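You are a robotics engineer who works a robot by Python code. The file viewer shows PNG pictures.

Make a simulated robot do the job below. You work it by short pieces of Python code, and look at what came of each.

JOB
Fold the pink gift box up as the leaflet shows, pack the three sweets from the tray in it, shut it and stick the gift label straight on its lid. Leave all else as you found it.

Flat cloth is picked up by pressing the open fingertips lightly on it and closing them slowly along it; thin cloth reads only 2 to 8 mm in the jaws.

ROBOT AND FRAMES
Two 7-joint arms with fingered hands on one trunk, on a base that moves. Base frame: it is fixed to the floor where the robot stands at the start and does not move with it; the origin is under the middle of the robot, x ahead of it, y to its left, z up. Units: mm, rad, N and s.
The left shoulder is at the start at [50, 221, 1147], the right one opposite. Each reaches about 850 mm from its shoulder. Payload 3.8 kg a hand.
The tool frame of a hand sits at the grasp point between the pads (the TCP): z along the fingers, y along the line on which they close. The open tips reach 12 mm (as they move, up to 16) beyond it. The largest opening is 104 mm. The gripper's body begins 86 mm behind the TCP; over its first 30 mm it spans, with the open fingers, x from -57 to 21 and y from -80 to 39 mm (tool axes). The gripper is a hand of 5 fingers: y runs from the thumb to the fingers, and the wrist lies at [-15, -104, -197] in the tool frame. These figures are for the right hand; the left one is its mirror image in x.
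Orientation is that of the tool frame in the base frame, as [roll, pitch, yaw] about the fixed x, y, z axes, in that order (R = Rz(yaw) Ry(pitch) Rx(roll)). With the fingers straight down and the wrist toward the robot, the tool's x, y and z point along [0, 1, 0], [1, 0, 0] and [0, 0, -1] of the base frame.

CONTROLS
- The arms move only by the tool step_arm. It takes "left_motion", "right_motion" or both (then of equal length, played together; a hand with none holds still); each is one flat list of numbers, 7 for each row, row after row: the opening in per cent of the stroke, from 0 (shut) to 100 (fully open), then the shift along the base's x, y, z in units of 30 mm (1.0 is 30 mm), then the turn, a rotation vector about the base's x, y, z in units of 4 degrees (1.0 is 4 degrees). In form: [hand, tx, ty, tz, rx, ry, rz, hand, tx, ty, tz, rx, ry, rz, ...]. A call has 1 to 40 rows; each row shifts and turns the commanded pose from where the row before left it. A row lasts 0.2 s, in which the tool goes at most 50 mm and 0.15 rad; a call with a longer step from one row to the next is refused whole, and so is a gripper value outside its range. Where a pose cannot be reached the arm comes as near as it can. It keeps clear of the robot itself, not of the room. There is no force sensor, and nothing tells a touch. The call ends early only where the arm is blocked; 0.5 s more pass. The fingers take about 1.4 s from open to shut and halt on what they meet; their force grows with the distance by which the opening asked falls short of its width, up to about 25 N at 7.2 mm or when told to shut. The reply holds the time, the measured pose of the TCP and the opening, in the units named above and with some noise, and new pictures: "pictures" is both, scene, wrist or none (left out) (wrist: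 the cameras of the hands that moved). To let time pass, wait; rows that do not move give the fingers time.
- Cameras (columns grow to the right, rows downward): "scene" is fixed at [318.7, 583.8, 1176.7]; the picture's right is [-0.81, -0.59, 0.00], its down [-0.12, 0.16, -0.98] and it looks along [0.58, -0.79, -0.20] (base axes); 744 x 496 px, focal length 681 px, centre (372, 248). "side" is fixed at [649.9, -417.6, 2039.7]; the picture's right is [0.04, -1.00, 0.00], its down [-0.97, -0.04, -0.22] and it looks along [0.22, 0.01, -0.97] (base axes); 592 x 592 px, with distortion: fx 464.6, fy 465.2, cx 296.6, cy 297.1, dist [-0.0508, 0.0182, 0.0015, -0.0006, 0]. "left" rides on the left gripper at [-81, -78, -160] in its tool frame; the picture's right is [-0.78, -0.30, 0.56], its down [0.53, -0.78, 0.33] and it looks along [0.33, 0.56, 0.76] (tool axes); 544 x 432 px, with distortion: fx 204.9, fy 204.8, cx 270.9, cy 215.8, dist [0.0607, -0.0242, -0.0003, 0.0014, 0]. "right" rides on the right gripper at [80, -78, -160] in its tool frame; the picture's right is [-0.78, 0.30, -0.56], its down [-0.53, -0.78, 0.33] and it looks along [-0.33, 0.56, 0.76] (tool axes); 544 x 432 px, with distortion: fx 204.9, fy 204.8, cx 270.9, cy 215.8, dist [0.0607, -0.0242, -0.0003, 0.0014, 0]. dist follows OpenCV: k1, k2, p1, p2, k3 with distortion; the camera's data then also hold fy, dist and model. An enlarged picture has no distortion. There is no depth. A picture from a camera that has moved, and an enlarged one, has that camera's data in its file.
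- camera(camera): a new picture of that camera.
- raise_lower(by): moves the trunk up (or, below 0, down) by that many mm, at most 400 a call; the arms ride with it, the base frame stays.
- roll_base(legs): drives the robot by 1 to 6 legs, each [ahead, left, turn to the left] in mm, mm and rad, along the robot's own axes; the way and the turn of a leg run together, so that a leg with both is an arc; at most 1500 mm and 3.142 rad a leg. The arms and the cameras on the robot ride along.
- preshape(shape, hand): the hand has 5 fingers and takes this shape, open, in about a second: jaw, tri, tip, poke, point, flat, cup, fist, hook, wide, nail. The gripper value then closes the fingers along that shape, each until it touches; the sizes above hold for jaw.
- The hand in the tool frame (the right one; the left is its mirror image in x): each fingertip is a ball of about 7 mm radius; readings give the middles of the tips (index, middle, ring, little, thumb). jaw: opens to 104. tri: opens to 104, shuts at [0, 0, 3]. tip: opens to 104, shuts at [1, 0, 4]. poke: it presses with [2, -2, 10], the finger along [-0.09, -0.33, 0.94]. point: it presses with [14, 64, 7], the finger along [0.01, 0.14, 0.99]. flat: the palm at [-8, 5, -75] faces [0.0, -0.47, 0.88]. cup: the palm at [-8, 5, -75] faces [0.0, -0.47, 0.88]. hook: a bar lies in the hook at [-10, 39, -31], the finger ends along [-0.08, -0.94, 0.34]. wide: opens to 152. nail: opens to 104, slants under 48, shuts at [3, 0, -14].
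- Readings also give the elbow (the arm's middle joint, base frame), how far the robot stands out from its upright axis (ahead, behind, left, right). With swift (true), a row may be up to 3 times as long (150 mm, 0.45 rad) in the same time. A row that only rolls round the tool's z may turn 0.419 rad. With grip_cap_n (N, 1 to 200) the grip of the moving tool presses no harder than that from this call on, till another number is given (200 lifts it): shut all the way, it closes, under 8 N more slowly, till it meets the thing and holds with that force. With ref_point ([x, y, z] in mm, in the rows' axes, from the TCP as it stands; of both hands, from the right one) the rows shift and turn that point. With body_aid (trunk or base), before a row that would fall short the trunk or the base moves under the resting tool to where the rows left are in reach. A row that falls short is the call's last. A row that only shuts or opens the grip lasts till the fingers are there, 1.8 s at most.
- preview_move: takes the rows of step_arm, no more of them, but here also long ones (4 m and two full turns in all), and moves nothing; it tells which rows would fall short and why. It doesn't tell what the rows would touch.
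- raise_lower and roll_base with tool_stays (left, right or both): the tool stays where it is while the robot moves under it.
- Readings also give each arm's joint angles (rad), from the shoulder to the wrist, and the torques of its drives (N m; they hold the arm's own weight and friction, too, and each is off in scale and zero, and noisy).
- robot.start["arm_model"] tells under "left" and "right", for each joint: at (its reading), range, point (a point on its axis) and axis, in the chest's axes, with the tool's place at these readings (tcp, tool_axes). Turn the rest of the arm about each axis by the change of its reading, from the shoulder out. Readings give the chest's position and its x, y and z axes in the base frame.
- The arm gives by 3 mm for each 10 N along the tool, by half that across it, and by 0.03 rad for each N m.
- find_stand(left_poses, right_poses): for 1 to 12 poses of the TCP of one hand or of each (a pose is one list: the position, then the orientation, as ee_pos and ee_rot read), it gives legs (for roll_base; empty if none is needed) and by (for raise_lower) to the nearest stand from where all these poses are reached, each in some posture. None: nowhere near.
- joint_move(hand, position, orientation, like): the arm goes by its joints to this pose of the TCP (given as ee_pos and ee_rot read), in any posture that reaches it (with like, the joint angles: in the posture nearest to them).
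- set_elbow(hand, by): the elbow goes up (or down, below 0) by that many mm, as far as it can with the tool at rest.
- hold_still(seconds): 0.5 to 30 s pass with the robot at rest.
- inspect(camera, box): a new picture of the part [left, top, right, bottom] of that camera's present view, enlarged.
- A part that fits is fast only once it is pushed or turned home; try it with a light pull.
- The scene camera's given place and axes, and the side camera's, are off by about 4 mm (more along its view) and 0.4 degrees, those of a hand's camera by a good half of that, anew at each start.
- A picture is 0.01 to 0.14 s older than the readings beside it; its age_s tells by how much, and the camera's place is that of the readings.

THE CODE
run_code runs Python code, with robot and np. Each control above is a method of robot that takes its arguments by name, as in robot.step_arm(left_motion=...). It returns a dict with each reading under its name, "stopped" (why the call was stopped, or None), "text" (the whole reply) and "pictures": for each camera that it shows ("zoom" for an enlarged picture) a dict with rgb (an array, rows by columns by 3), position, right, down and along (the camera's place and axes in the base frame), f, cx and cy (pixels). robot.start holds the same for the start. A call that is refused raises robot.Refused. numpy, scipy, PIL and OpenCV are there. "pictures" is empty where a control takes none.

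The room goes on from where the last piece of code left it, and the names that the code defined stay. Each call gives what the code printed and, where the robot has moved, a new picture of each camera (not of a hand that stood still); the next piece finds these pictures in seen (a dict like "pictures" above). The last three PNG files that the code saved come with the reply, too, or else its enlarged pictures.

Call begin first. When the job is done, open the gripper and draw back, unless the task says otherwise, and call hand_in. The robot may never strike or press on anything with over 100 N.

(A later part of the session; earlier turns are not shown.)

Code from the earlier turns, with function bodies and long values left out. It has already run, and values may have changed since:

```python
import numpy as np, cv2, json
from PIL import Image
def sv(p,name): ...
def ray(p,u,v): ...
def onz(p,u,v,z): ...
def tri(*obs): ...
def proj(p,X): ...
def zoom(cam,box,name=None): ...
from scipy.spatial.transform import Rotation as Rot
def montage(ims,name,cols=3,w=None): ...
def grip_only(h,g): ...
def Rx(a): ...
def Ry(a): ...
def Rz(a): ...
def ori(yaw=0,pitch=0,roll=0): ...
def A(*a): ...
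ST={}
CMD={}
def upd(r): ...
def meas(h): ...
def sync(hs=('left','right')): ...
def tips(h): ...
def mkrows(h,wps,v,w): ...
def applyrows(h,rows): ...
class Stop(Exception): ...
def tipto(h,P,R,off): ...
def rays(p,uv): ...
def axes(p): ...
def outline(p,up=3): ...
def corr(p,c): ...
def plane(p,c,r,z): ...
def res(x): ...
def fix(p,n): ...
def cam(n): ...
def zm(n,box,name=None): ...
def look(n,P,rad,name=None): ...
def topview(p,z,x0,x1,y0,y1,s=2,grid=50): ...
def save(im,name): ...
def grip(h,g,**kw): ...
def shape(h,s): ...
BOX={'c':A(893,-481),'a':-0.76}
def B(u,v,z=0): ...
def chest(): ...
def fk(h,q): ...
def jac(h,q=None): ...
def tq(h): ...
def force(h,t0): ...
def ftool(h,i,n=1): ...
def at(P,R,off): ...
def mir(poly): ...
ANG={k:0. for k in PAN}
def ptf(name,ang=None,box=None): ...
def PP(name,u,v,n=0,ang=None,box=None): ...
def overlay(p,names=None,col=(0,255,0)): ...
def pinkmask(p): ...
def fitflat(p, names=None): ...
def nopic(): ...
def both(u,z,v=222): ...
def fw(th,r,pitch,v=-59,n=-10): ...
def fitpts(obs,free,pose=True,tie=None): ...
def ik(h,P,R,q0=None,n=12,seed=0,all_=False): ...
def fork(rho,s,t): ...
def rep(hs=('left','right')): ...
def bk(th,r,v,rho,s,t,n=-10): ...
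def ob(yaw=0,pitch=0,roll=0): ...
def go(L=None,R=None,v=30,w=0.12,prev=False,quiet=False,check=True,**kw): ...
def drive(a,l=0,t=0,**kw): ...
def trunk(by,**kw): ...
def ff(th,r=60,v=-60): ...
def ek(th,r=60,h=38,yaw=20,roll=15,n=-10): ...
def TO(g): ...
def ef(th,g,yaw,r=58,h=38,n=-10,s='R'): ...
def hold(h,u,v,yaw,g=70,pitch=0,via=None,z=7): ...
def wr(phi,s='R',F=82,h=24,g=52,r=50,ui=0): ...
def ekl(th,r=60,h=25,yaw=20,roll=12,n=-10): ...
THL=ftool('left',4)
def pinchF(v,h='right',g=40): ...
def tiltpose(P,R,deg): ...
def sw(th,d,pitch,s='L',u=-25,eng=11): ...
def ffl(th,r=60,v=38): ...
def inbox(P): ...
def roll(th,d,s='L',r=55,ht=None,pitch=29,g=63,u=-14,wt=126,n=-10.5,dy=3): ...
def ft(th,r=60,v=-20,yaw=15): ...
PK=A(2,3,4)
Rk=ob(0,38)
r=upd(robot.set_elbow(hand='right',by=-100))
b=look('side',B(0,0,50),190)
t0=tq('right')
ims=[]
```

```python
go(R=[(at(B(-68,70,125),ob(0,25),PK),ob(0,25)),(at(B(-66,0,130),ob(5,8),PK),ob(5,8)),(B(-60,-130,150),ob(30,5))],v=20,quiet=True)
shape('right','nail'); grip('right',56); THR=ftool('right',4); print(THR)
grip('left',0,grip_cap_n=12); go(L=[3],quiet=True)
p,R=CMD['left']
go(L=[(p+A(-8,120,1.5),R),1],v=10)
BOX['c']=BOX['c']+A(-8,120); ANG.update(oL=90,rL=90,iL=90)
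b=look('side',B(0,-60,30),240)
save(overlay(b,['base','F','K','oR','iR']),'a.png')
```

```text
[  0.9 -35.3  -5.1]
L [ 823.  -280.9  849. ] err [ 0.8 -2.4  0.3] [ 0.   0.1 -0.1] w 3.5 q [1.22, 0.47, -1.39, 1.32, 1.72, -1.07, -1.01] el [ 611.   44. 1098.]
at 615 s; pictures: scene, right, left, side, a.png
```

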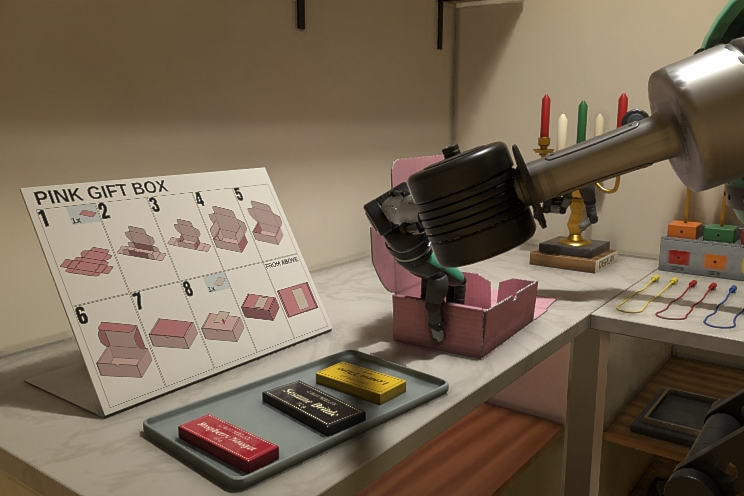

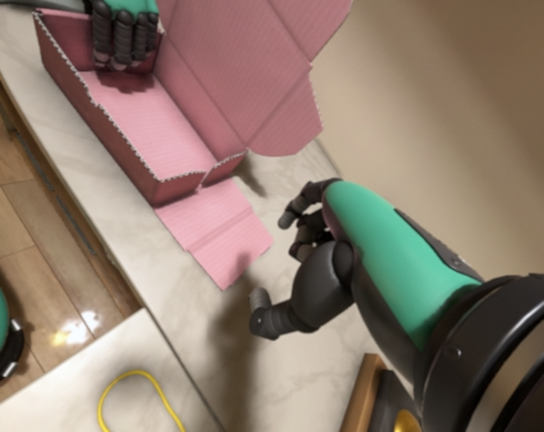

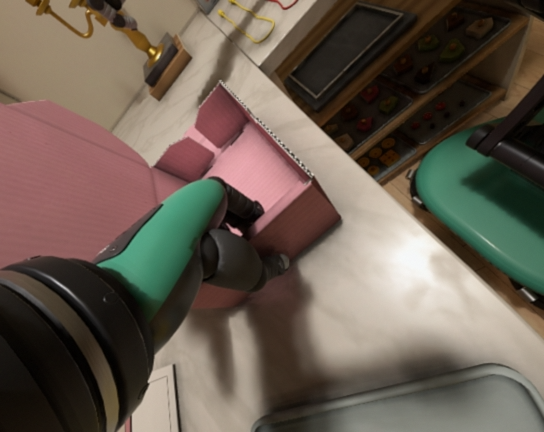

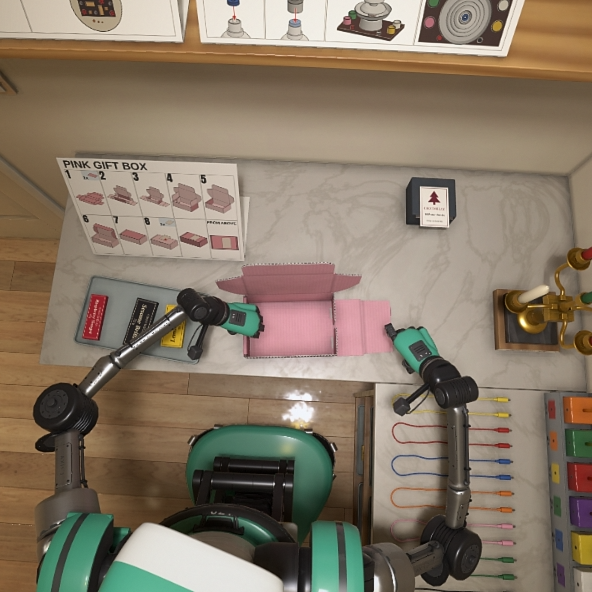

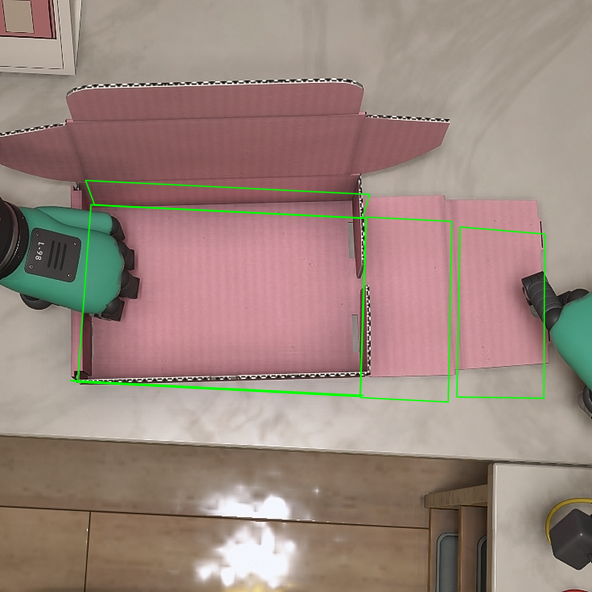

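```python
obs=[(b,'base',(39.5,-109.5),(351,239)),(b,'base',(-39.5,-109.5),(355,333)),(b,'iR',(68.5,-266),(537,201)),(b,'iR',(-68.5,-266),(548,364)),(b,'oR',(75.5,-188),(444,195)),(b,'F',(-147,113),(77,381)),(b,'F',(-147,-113),(369,373)),(b,'K',(147.5,-113),(359,175)),(b,'lid',(292.5,104.5),(67,122)),(b,'lid',(292.5,-104.5),(365,114))]
fitpts(obs,['F','K','lid'])
a1=look('side',B(0,-40,40),300); a2=look('scene',B(0,-40,60),260)
c1=cam('left'); c2=cam('right')
montage([overlay(a1),overlay(a2),overlay(c1),overlay(c2)],'m.png',2,900)
print(THL,THR,PK)
rep(['left','right'])
```

```text
box [ 840.5 -393.3] 3.6 {'F': 85.5, 'K': 87.7, 'lid': -1.4} res [0.9 0.8 0.6 0.4 0.5 0.4 0.4 1.5 0.9 1.1]
[  0.4 -37.3  -7.4] [  0.9 -35.3  -5.1] [2. 3. 4.]
L [ 823.  -280.9  849. ] err [ 0.8 -2.4  0.3] [ 0.   0.1 -0.1] w 3.5 q [1.22, 0.47, -1.39, 1.32, 1.72, -1.07, -1.01] el [ 611.   44. 1098.]
R [ 780.7 -642.4  968.2] err [ 2.3  1.6 -0.3] [ 0.  -0.3  0.1] w 57.9 q [0.03, 0.88, 0.31, 2.0, 1.23, -1.32, -0.33] el [ 379. -738. 1030.]
at 615 s; pictures: m.png
```

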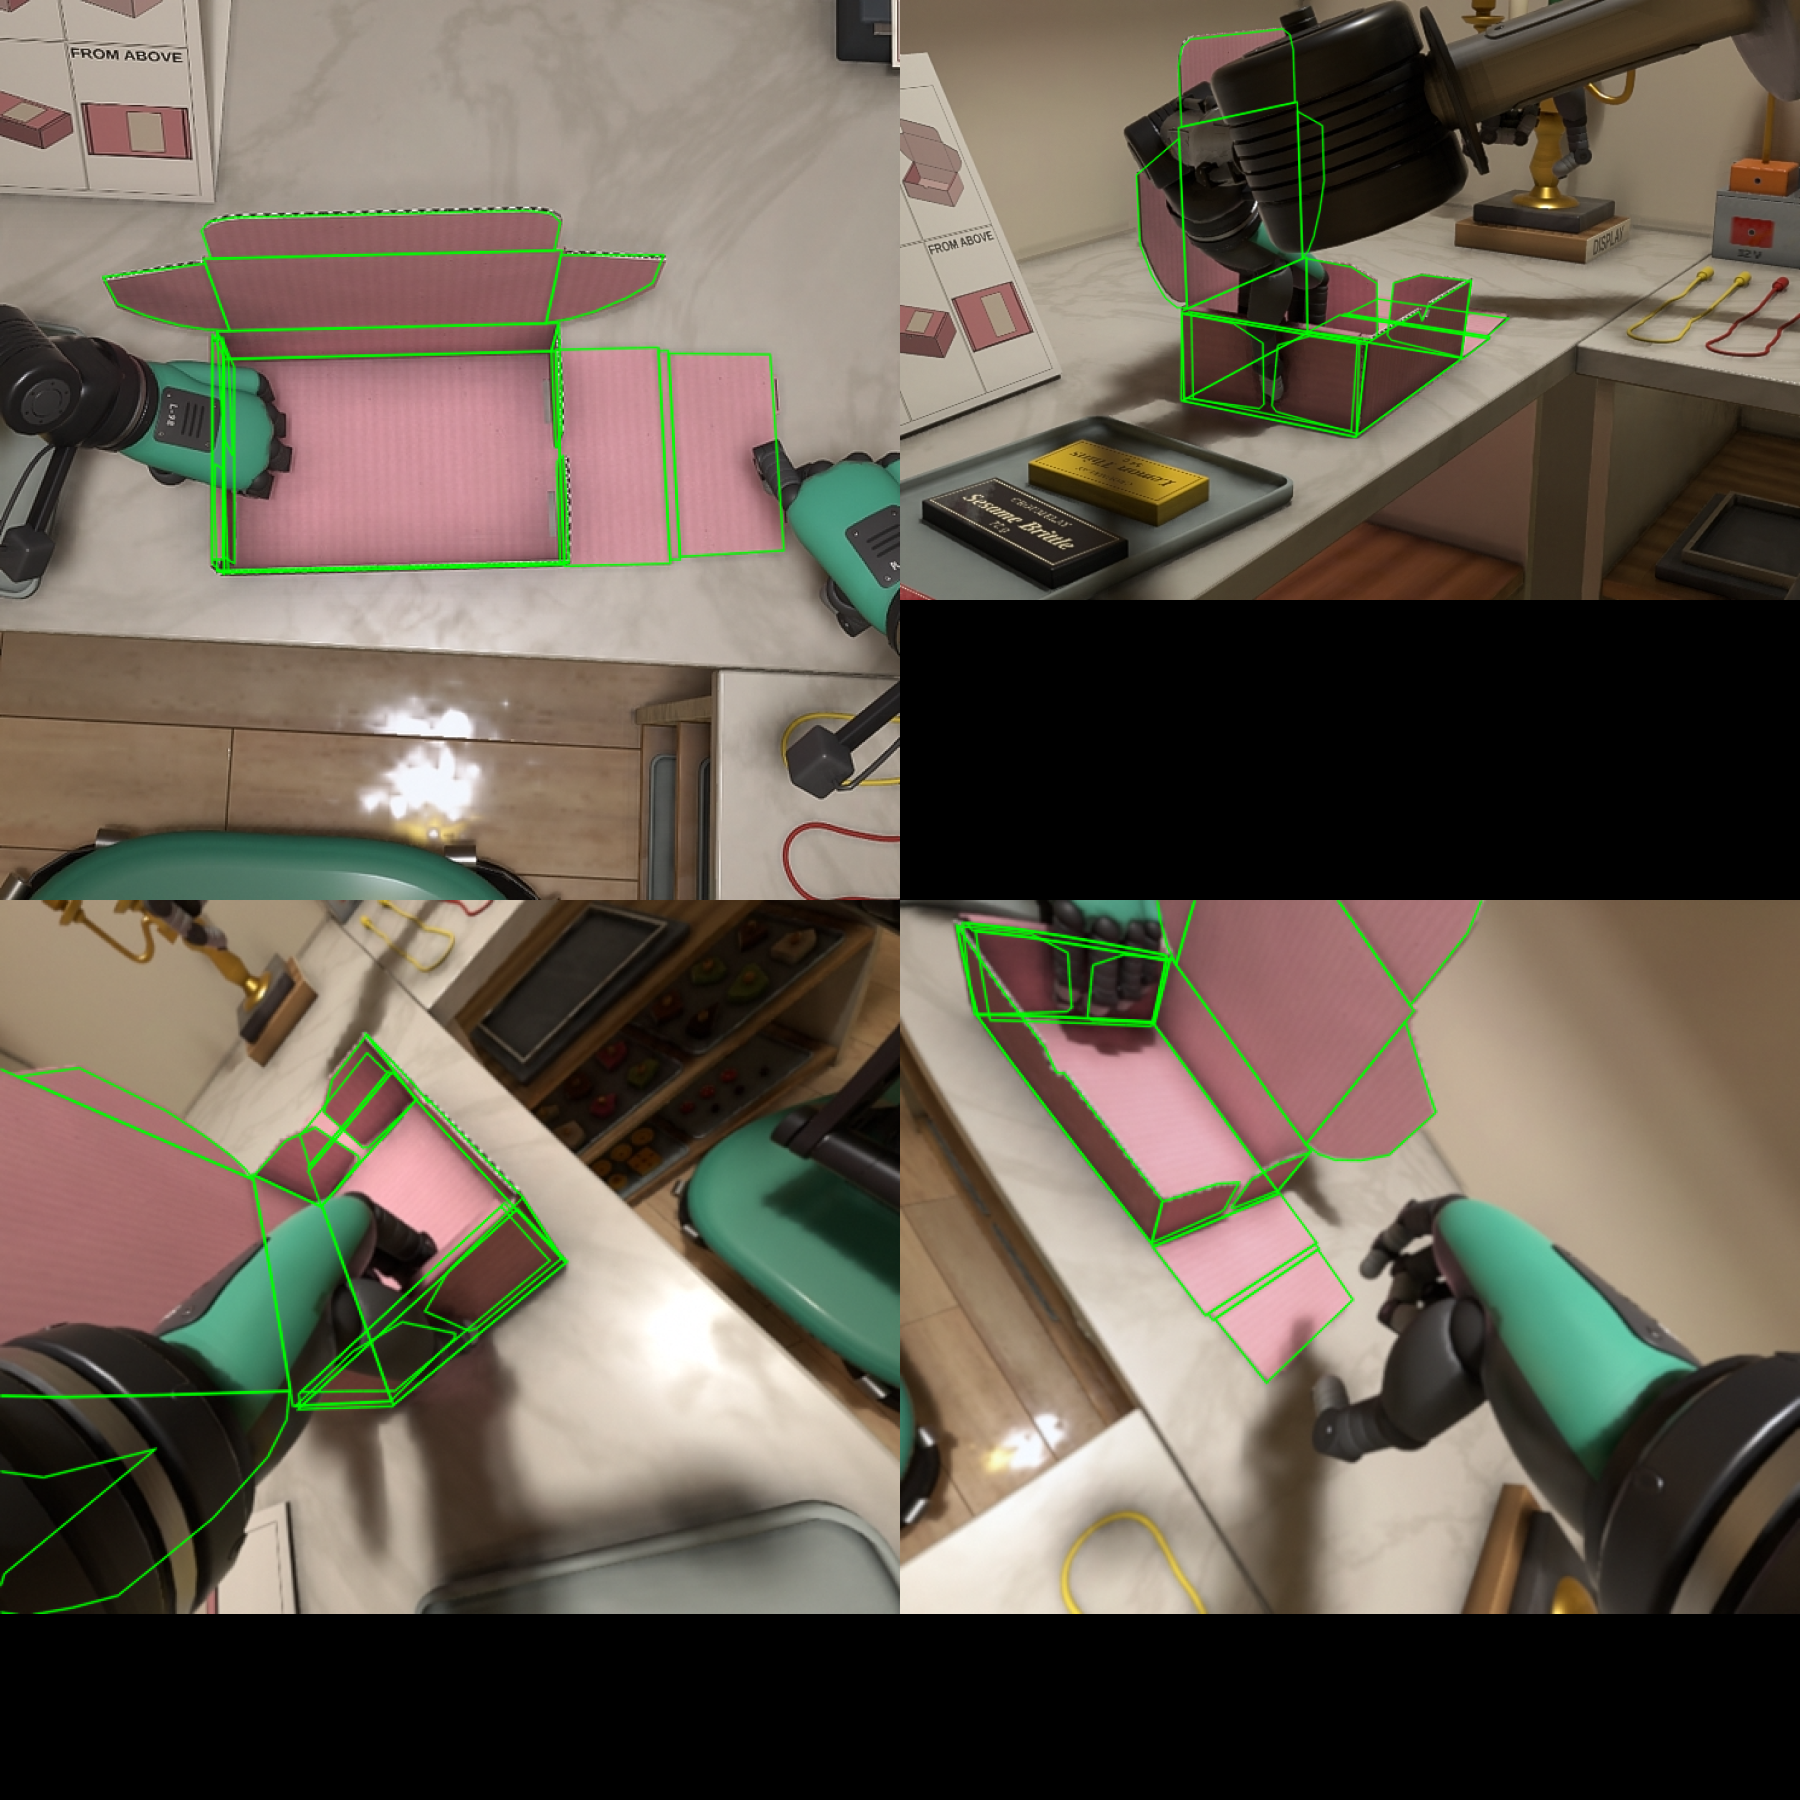

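```python
PL0,RL0=CMD['left'][0].copy(),CMD['left'][1].copy()
def rock(phi,extra):
    H=B(0,119,0); ax=Rz(BOX['a'])@A(1,0,0)
    Q=Rot.from_rotvec(-ax*np.radians(phi)).as_matrix(); Q2=Rot.from_rotvec(-ax*np.radians(phi+extra)).as_matrix()
    off=A(0,-8,3); Pt=PL0+RL0@off
    R=Q2@RL0
    return (at(H+Q@(Pt-H),R,off),R)
print(inbox(PL0))
grip('left',0,grip_cap_n=16)
go(L=[rock(2,4),rock(5,8),2],v=5,w=0.04)
a1=look('side',B(0,-40,40),300); a2=look('scene',B(0,-140,30),200)
c2=cam('right'); c3=look('right',B(0,-200,20),130)
montage([overlay(a1,['base','iR','oR']),overlay(a2,['base','iR','oR']),overlay(c2,['base','iR','oR']),overlay(c3,['base','iR','oR'])],'m.png',2,900)
```

```text
[-11.2 115.7  30.2]
L [ 824.8 -277.3  850.8] err [ 2.8 -2.   0.8] [-0.1 -0.  -0.3] w 2.7 q [1.08, 0.55, -1.25, 1.33, 1.88, -1.01, -1.23] el [ 588.   62. 1076.]
at 617 s; pictures: scene, left, side, m.png
```

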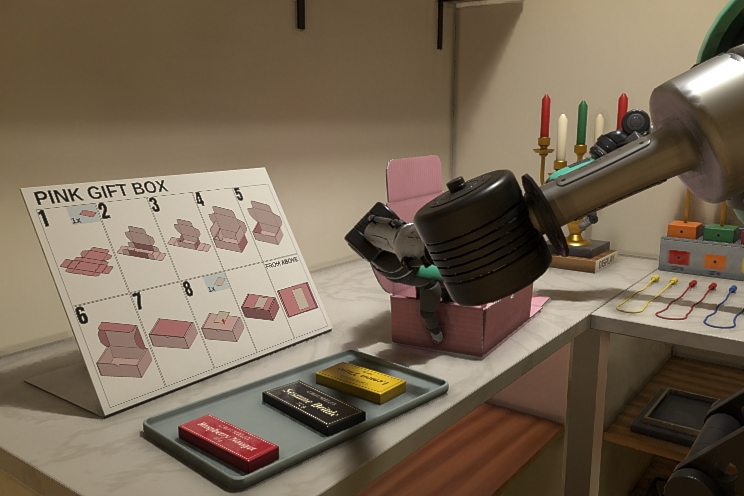

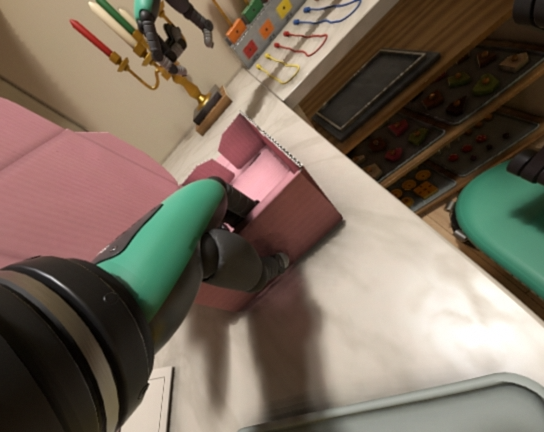

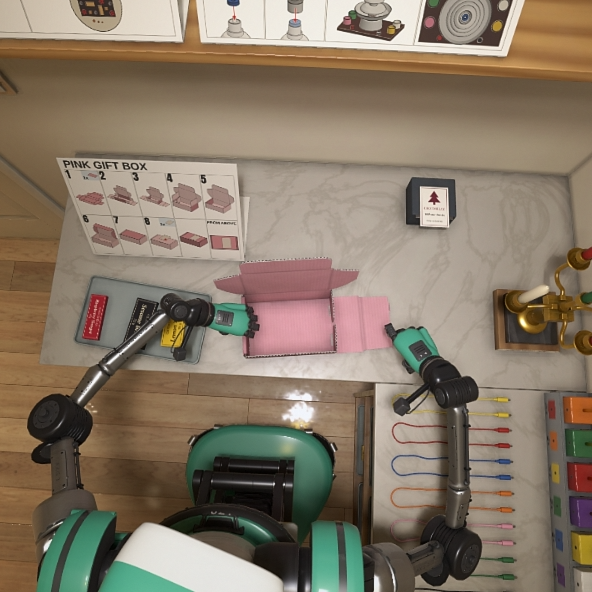

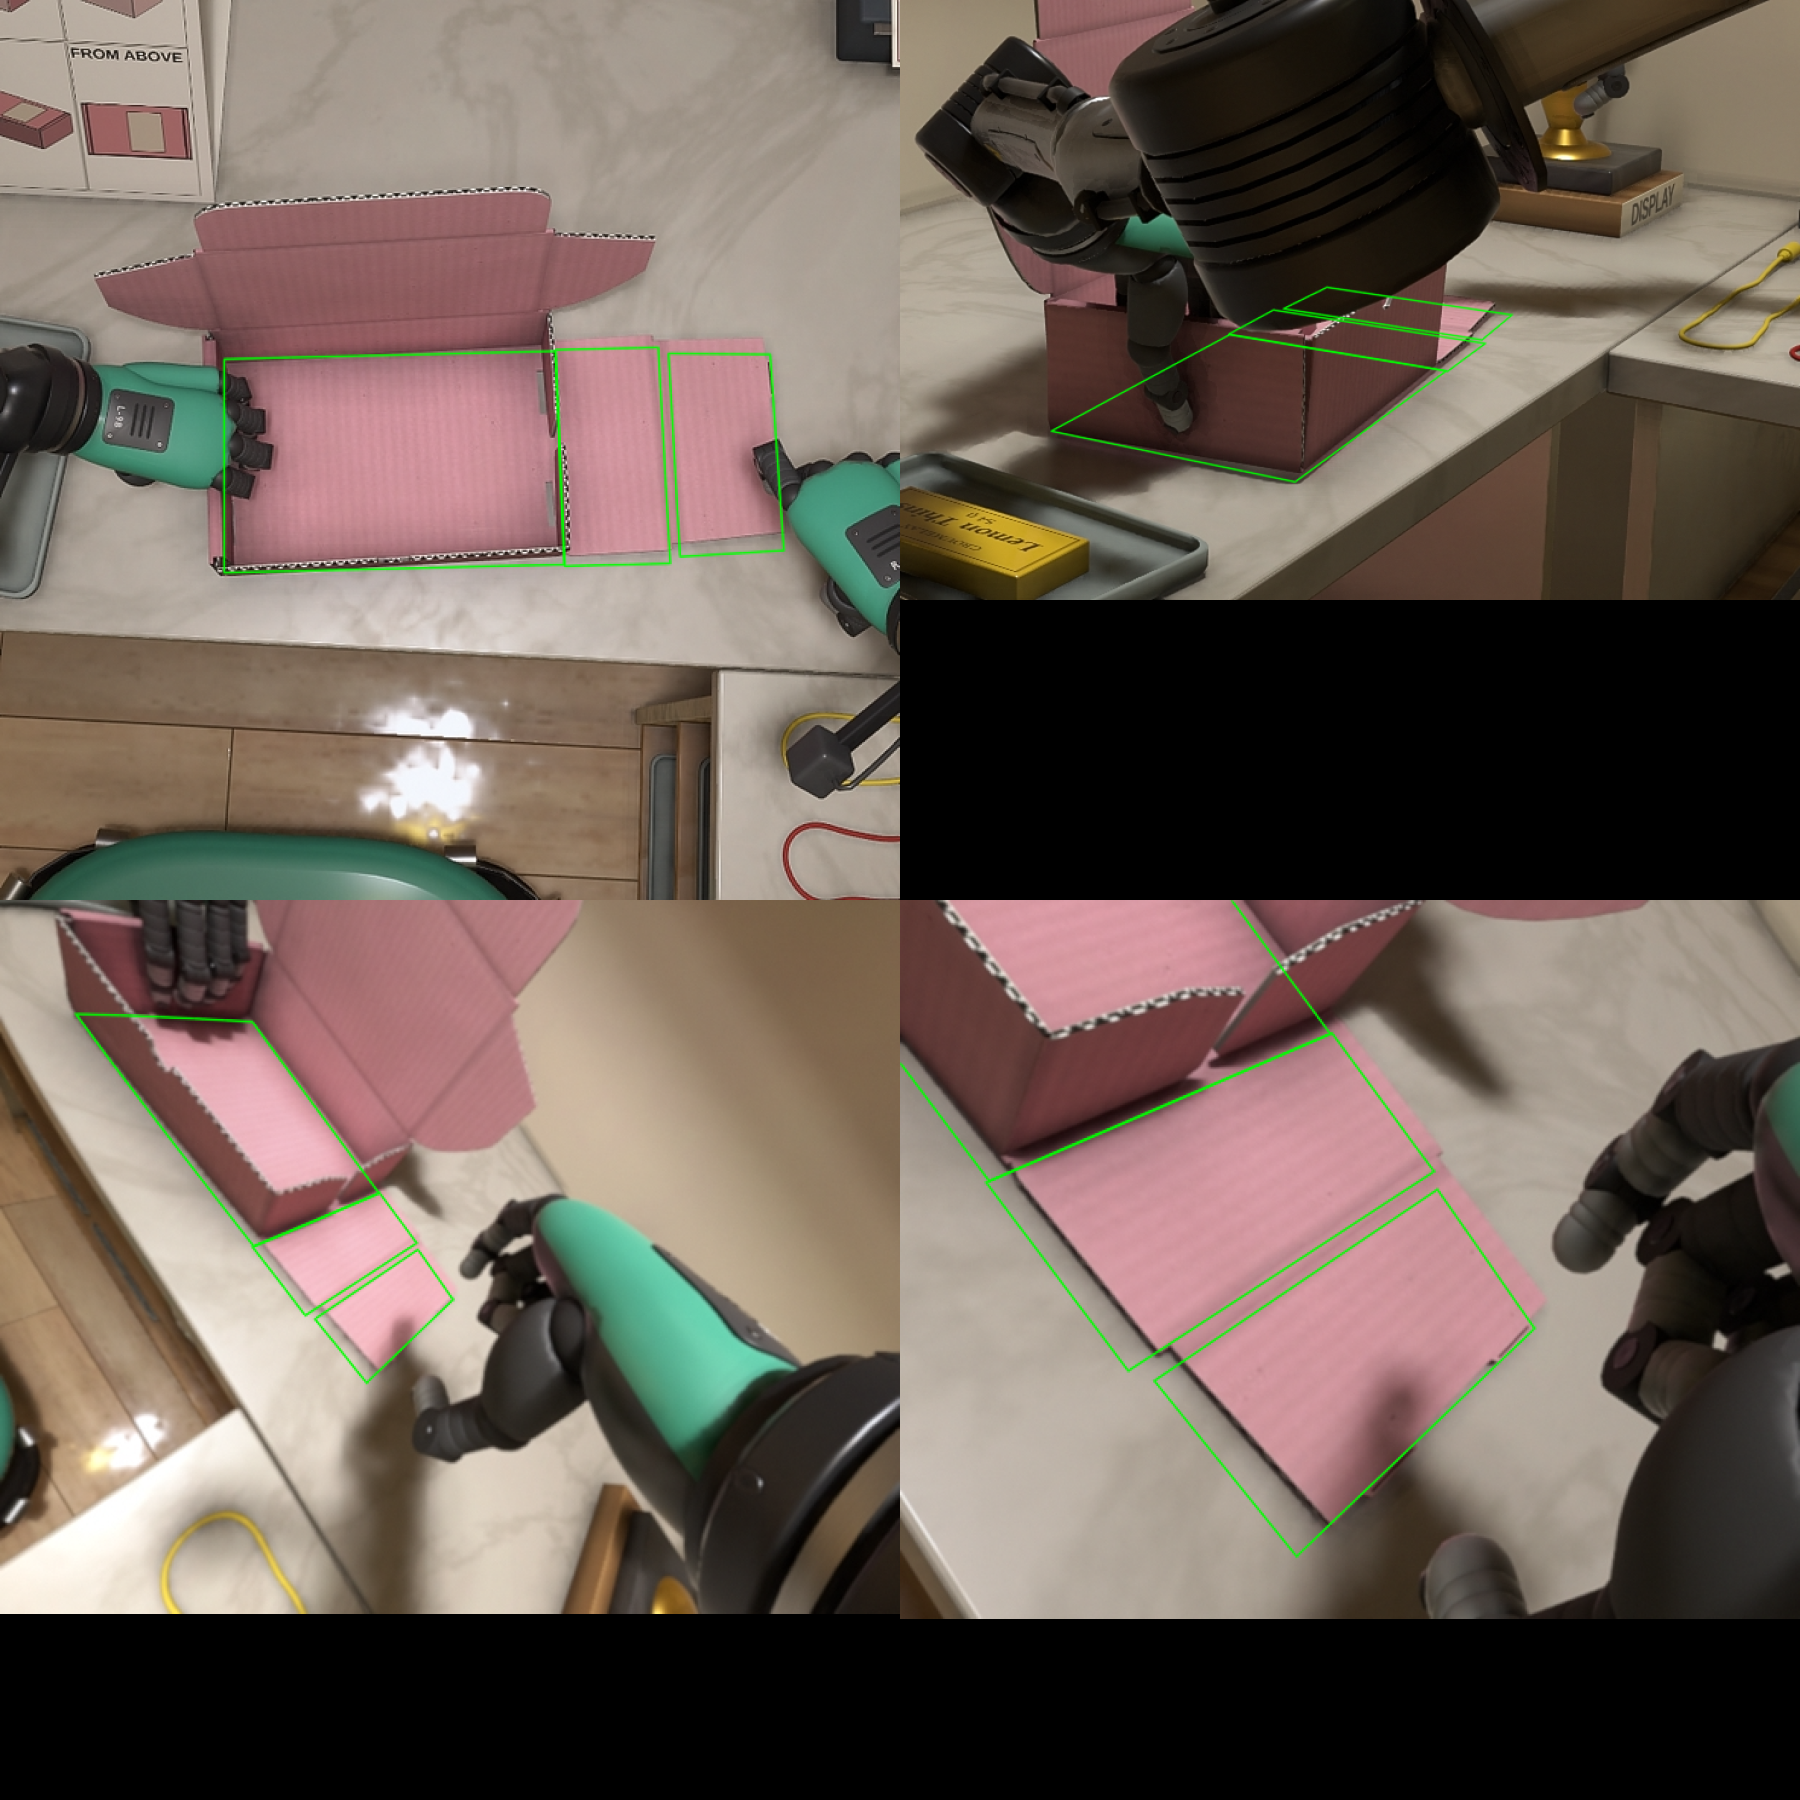

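```python
MG={}
def mont(pics,cols=2,w=900,ov=None,name='m.png'):
    ims=[(overlay(p,ov) if ov else p['rgb']) for p in pics]
    ims=[cv2.resize(i,(w,int(i.shape[0]*w/i.shape[1])),interpolation=cv2.INTER_AREA if i.shape[1]>w else cv2.INTER_CUBIC) for i in ims]
    rows=[ims[i:i+cols] for i in range(0,len(ims),cols)]
    Hs=[max(i.shape[0] for i in r) for r in rows]
    M=np.zeros((sum(Hs),cols*w,3),np.uint8); cells=[]
    for k,i in enumerate(ims):
        y=sum(Hs[:k//cols]); x=(k%cols)*w; M[y:y+i.shape[0],x:x+w]=i; cells.append((x,y,w,i.shape[0],pics[k]))
    Image.fromarray(M).save(name); MG[name]=cells
def mp(x,y,name='m.png'):
    for x0,y0,w,h,p in MG[name]:
        if x0<=x<x0+w and y0<=y<y0+h:
            s=p['rgb'].shape[1]/w; return (p,(x-x0)*s,(y-y0)*s)
def mt(*pts,name='m.png'): return tri(*[mp(x,y,name) for x,y in pts])
def mo(panel,uv,xy,name='m.png'):
    p,u,v=mp(*xy,name); return (p,panel,uv,(u,v))
MG['m.png']=[(0,0,900,900,a1),(900,0,900,600,a2),(0,900,900,714,c2),(900,900,900,718,c3)]
for pts in [((776,537),(1328,1523)),((764,338),(1545,1305))]:
    r=mt(*pts); print(r)
nopic()
```

```text
(array([ 796.3, -657. ,  834.2]), [2.0, 2.0])
(array([ 936.8, -649.5,  821.4]), [0.4, 0.4])
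at 617 s; pictures: a.png
```

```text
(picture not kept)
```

```python
def rock(phi,extra,psi=0,dz=0,yaw=0):
    H=B(0,119,0); ax=Rz(BOX['a'])@A(1,0,0); av=Rz(BOX['a'])@A(0,1,0)
    Q=Rot.from_rotvec(-ax*np.radians(phi)).as_matrix(); Q2=Rot.from_rotvec(-ax*np.radians(phi+extra)).as_matrix()
    off=A(0,-8,3); Pt=PL0+RL0@off
    R=Rz(yaw)@Rot.from_rotvec(-av*np.radians(psi)).as_matrix()@Q2@RL0
    return (at(H+Q@(Pt-H)+A(0,0,dz),R,off),R)
go(L=[rock(7,10,2,0,-3),2],v=5,w=0.04)
a1=look('side',B(0,-140,20),200); a2=look('scene',B(0,-200,30),140)
c2=cam('right'); c3=look('right',B(0,-200,20),130)
mont([a1,a2,c2,c3],ov=['base','iR','oR'])
```

```text
L [ 824.4 -276.8  850.8] err [ 3.  -2.8  0.7] [ 0.1 -0.2 -0.2] w 2.8 q [1.04, 0.55, -1.21, 1.32, 1.94, -1.02, -1.37] el [ 585.   64. 1066.]
at 618 s; pictures: scene, left, side, m.png
```

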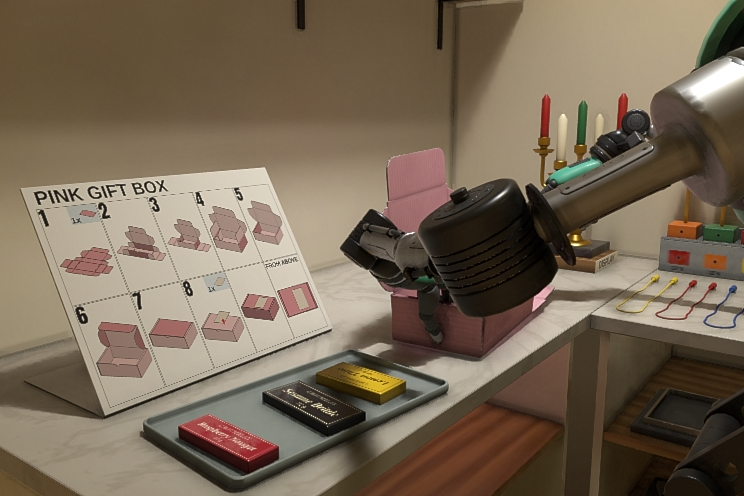

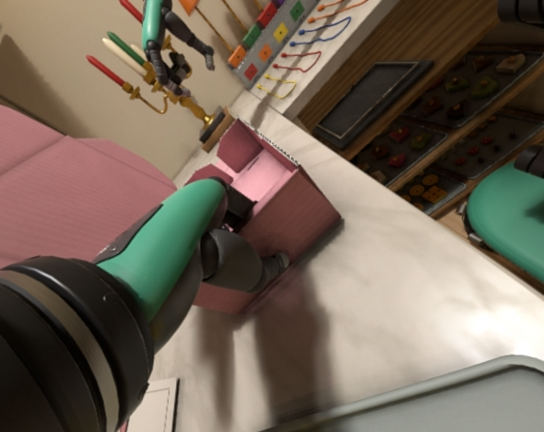

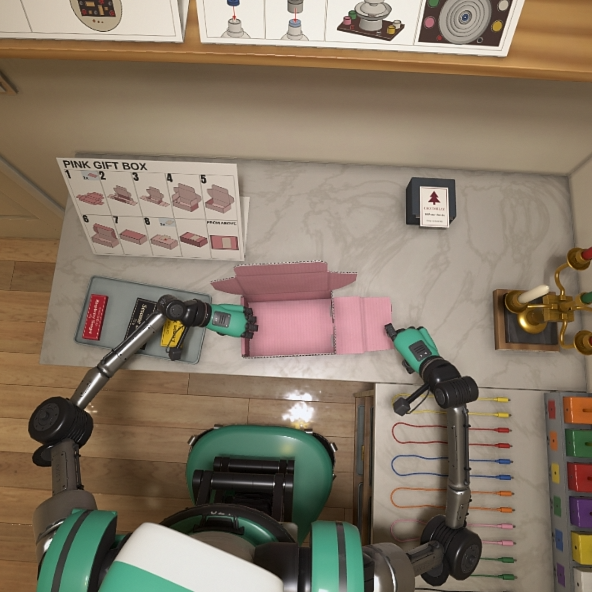

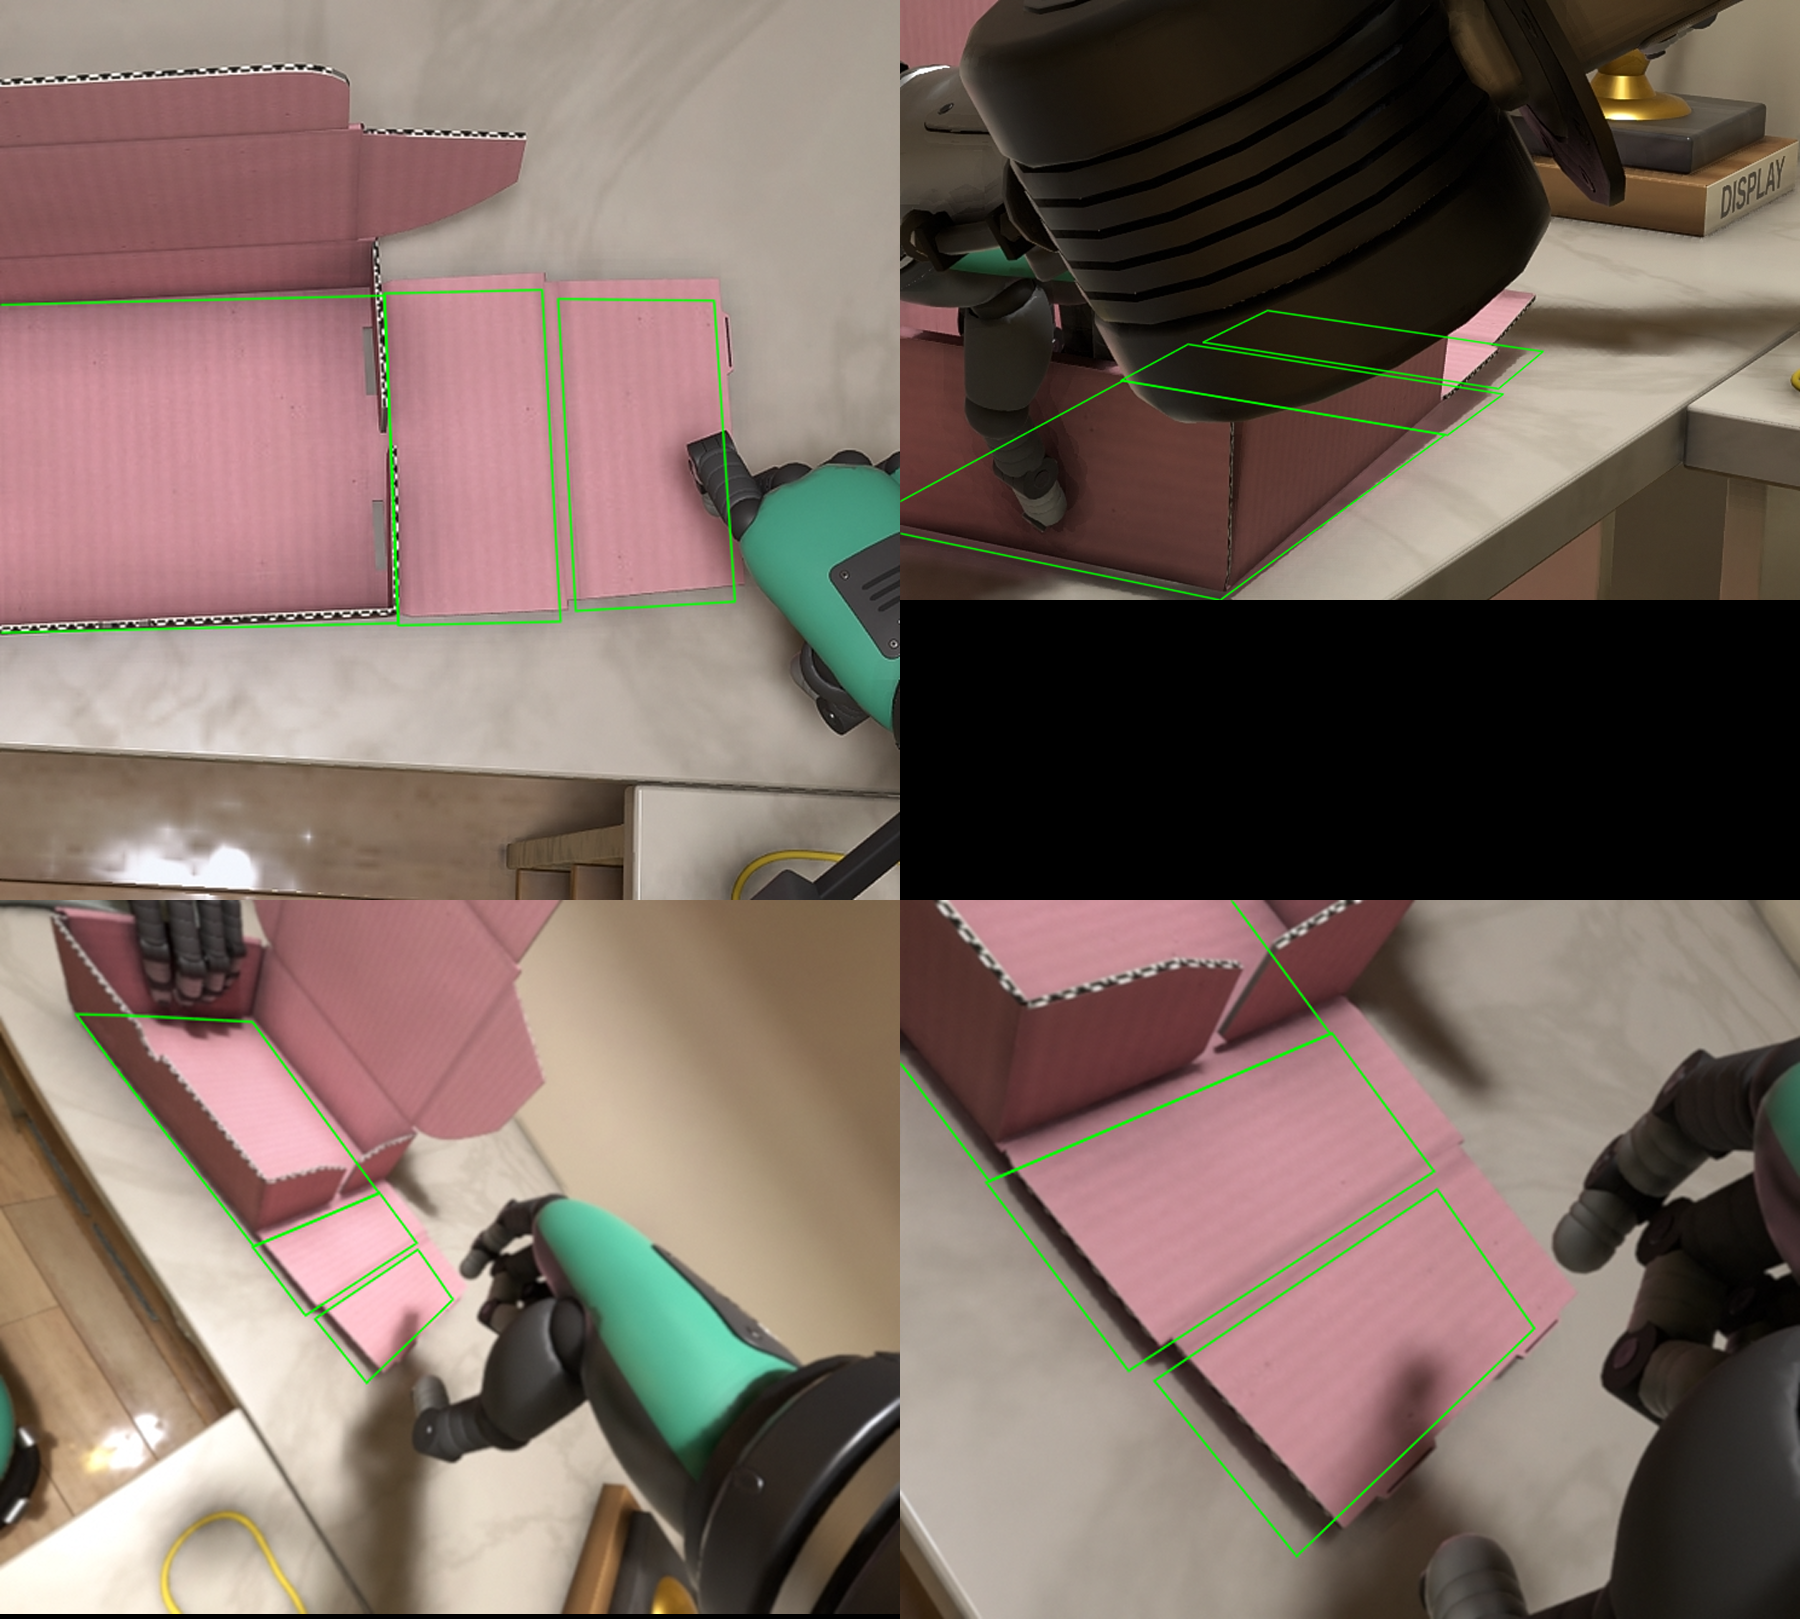

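```python
Pf=mt((741,583),(1345,1527),(1535,293)); Pb=mt((718,279),(1577,1293)); print(Pf,Pb,inbox(Pf[0]),inbox(Pb[0]))
for yaw in (90,80,70):
    R=ob(yaw,28); P=at(B(-30,-287,12.5),R,THR); W=P+R@A(-15,-104,-197); C=P+R@A(80,-78,-160)
    print(yaw,P,'wrist',W,'cam',C)
R=ob(80,28)
go(R=[(at(B(-30,-295,90),R,THR),R),(at(B(-30,-295,13),R,THR),R),(at(B(-30,-255,13),R,THR),R)],prev=True)
nopic()
```

```text
(array([ 793.6, -660.7,  848. ]), [0.5, 0.5, 0.3]) (array([ 928.7, -650.4,  849.5]), [0.2, 0.2]) [ -63.5 -263.9   29.5] [  72.  -262.1   31. ]
90 [ 827.3 -648.1  843.1] wrist [ 853.7 -831.1  968.2] cam [ 756.4 -796.8  947.7]
80 [ 833.1 -648.4  843.1] wrist [ 827.4 -833.2  968.2] cam [ 737.5 -782.5  947.7]
70 [ 838.8 -649.7  843.1] wrist [ 801.1 -830.7  968.2] cam [ 721.4 -765.2  947.7]
14 rows: every row is in reach
at 618 s; pictures: scene, side, a.png
```

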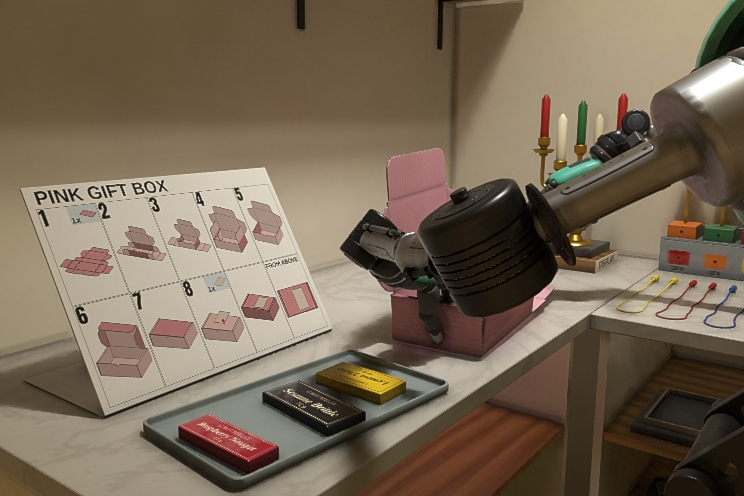

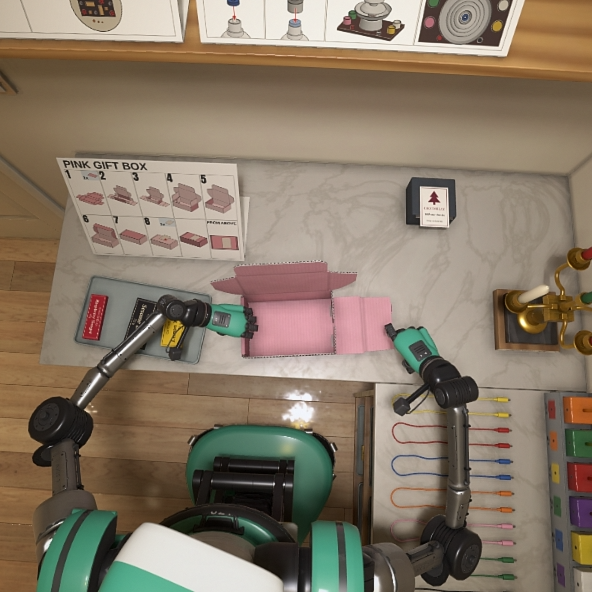

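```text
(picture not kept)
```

```python
T=np.array(ST['right_fingertips']); print(T)
def thp(u,v,h,yaw,pitch=28): 
    R=ob(yaw,pitch); return (at(B(u,v,h),R,THR),R)
P,R=thp(-30,-290,12.5,80); print([inbox(P+R@t) for t in T])
go(R=[thp(-35,-292,70,45),thp(-35,-292,22,50)],v=20,w=0.08)
go(R=[thp(-30,-290,16,78)],v=20,w=0.06)
a1=look('side',B(0,-380,100),260); a2=look('scene',B(0,-400,100),260)
c2=cam('right'); c3=look('left',B(0,-380,100),260)
mont([a1,a2,c2,c3])
print([inbox(t) for t in tips('right')])
```

```text
[[ -1.1  36.4  -5.5]
 [ -9.1  -3.5 -47.4]
 [-25.2  -6.8 -54.2]
 [-36.2  -7.5 -61.6]
 [  0.7 -37.4  -5.9]]
[array([ -17.1, -228.2,   46.5]), array([ -18.7, -283.6,   64.8]), array([  -3.9, -292.5,   69.2]), array([   6.2, -298.4,   75.4]), array([ -30.2, -292.2,   12.2])]
R [ 845.8 -659.5  852.3] err [ 1.4  1.  -0.3] [ 0.1 -0.6  0.2] w 57.9 q [0.34, 0.63, 0.18, 1.19, 1.67, -1.34, -1.43] el [ 449. -683.  992.]
R [ 834.7 -650.5  846.6] err [0.2 1.1 0. ] [ 0.4 -0.3  0.1] w 57.9 q [0.87, 0.61, -0.11, 0.5, 1.58, -1.8, -1.9] el [ 551. -672. 1057.]
[array([ -14.8, -227.8,   50.3]), array([ -18.4, -283.3,   68.1]), array([  -3.9, -292.6,   72.6]), array([   6. , -298.9,   78.8]), array([ -29.8, -291.1,   15.5])]
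at 623 s; pictures: scene, right, side, m.png
```

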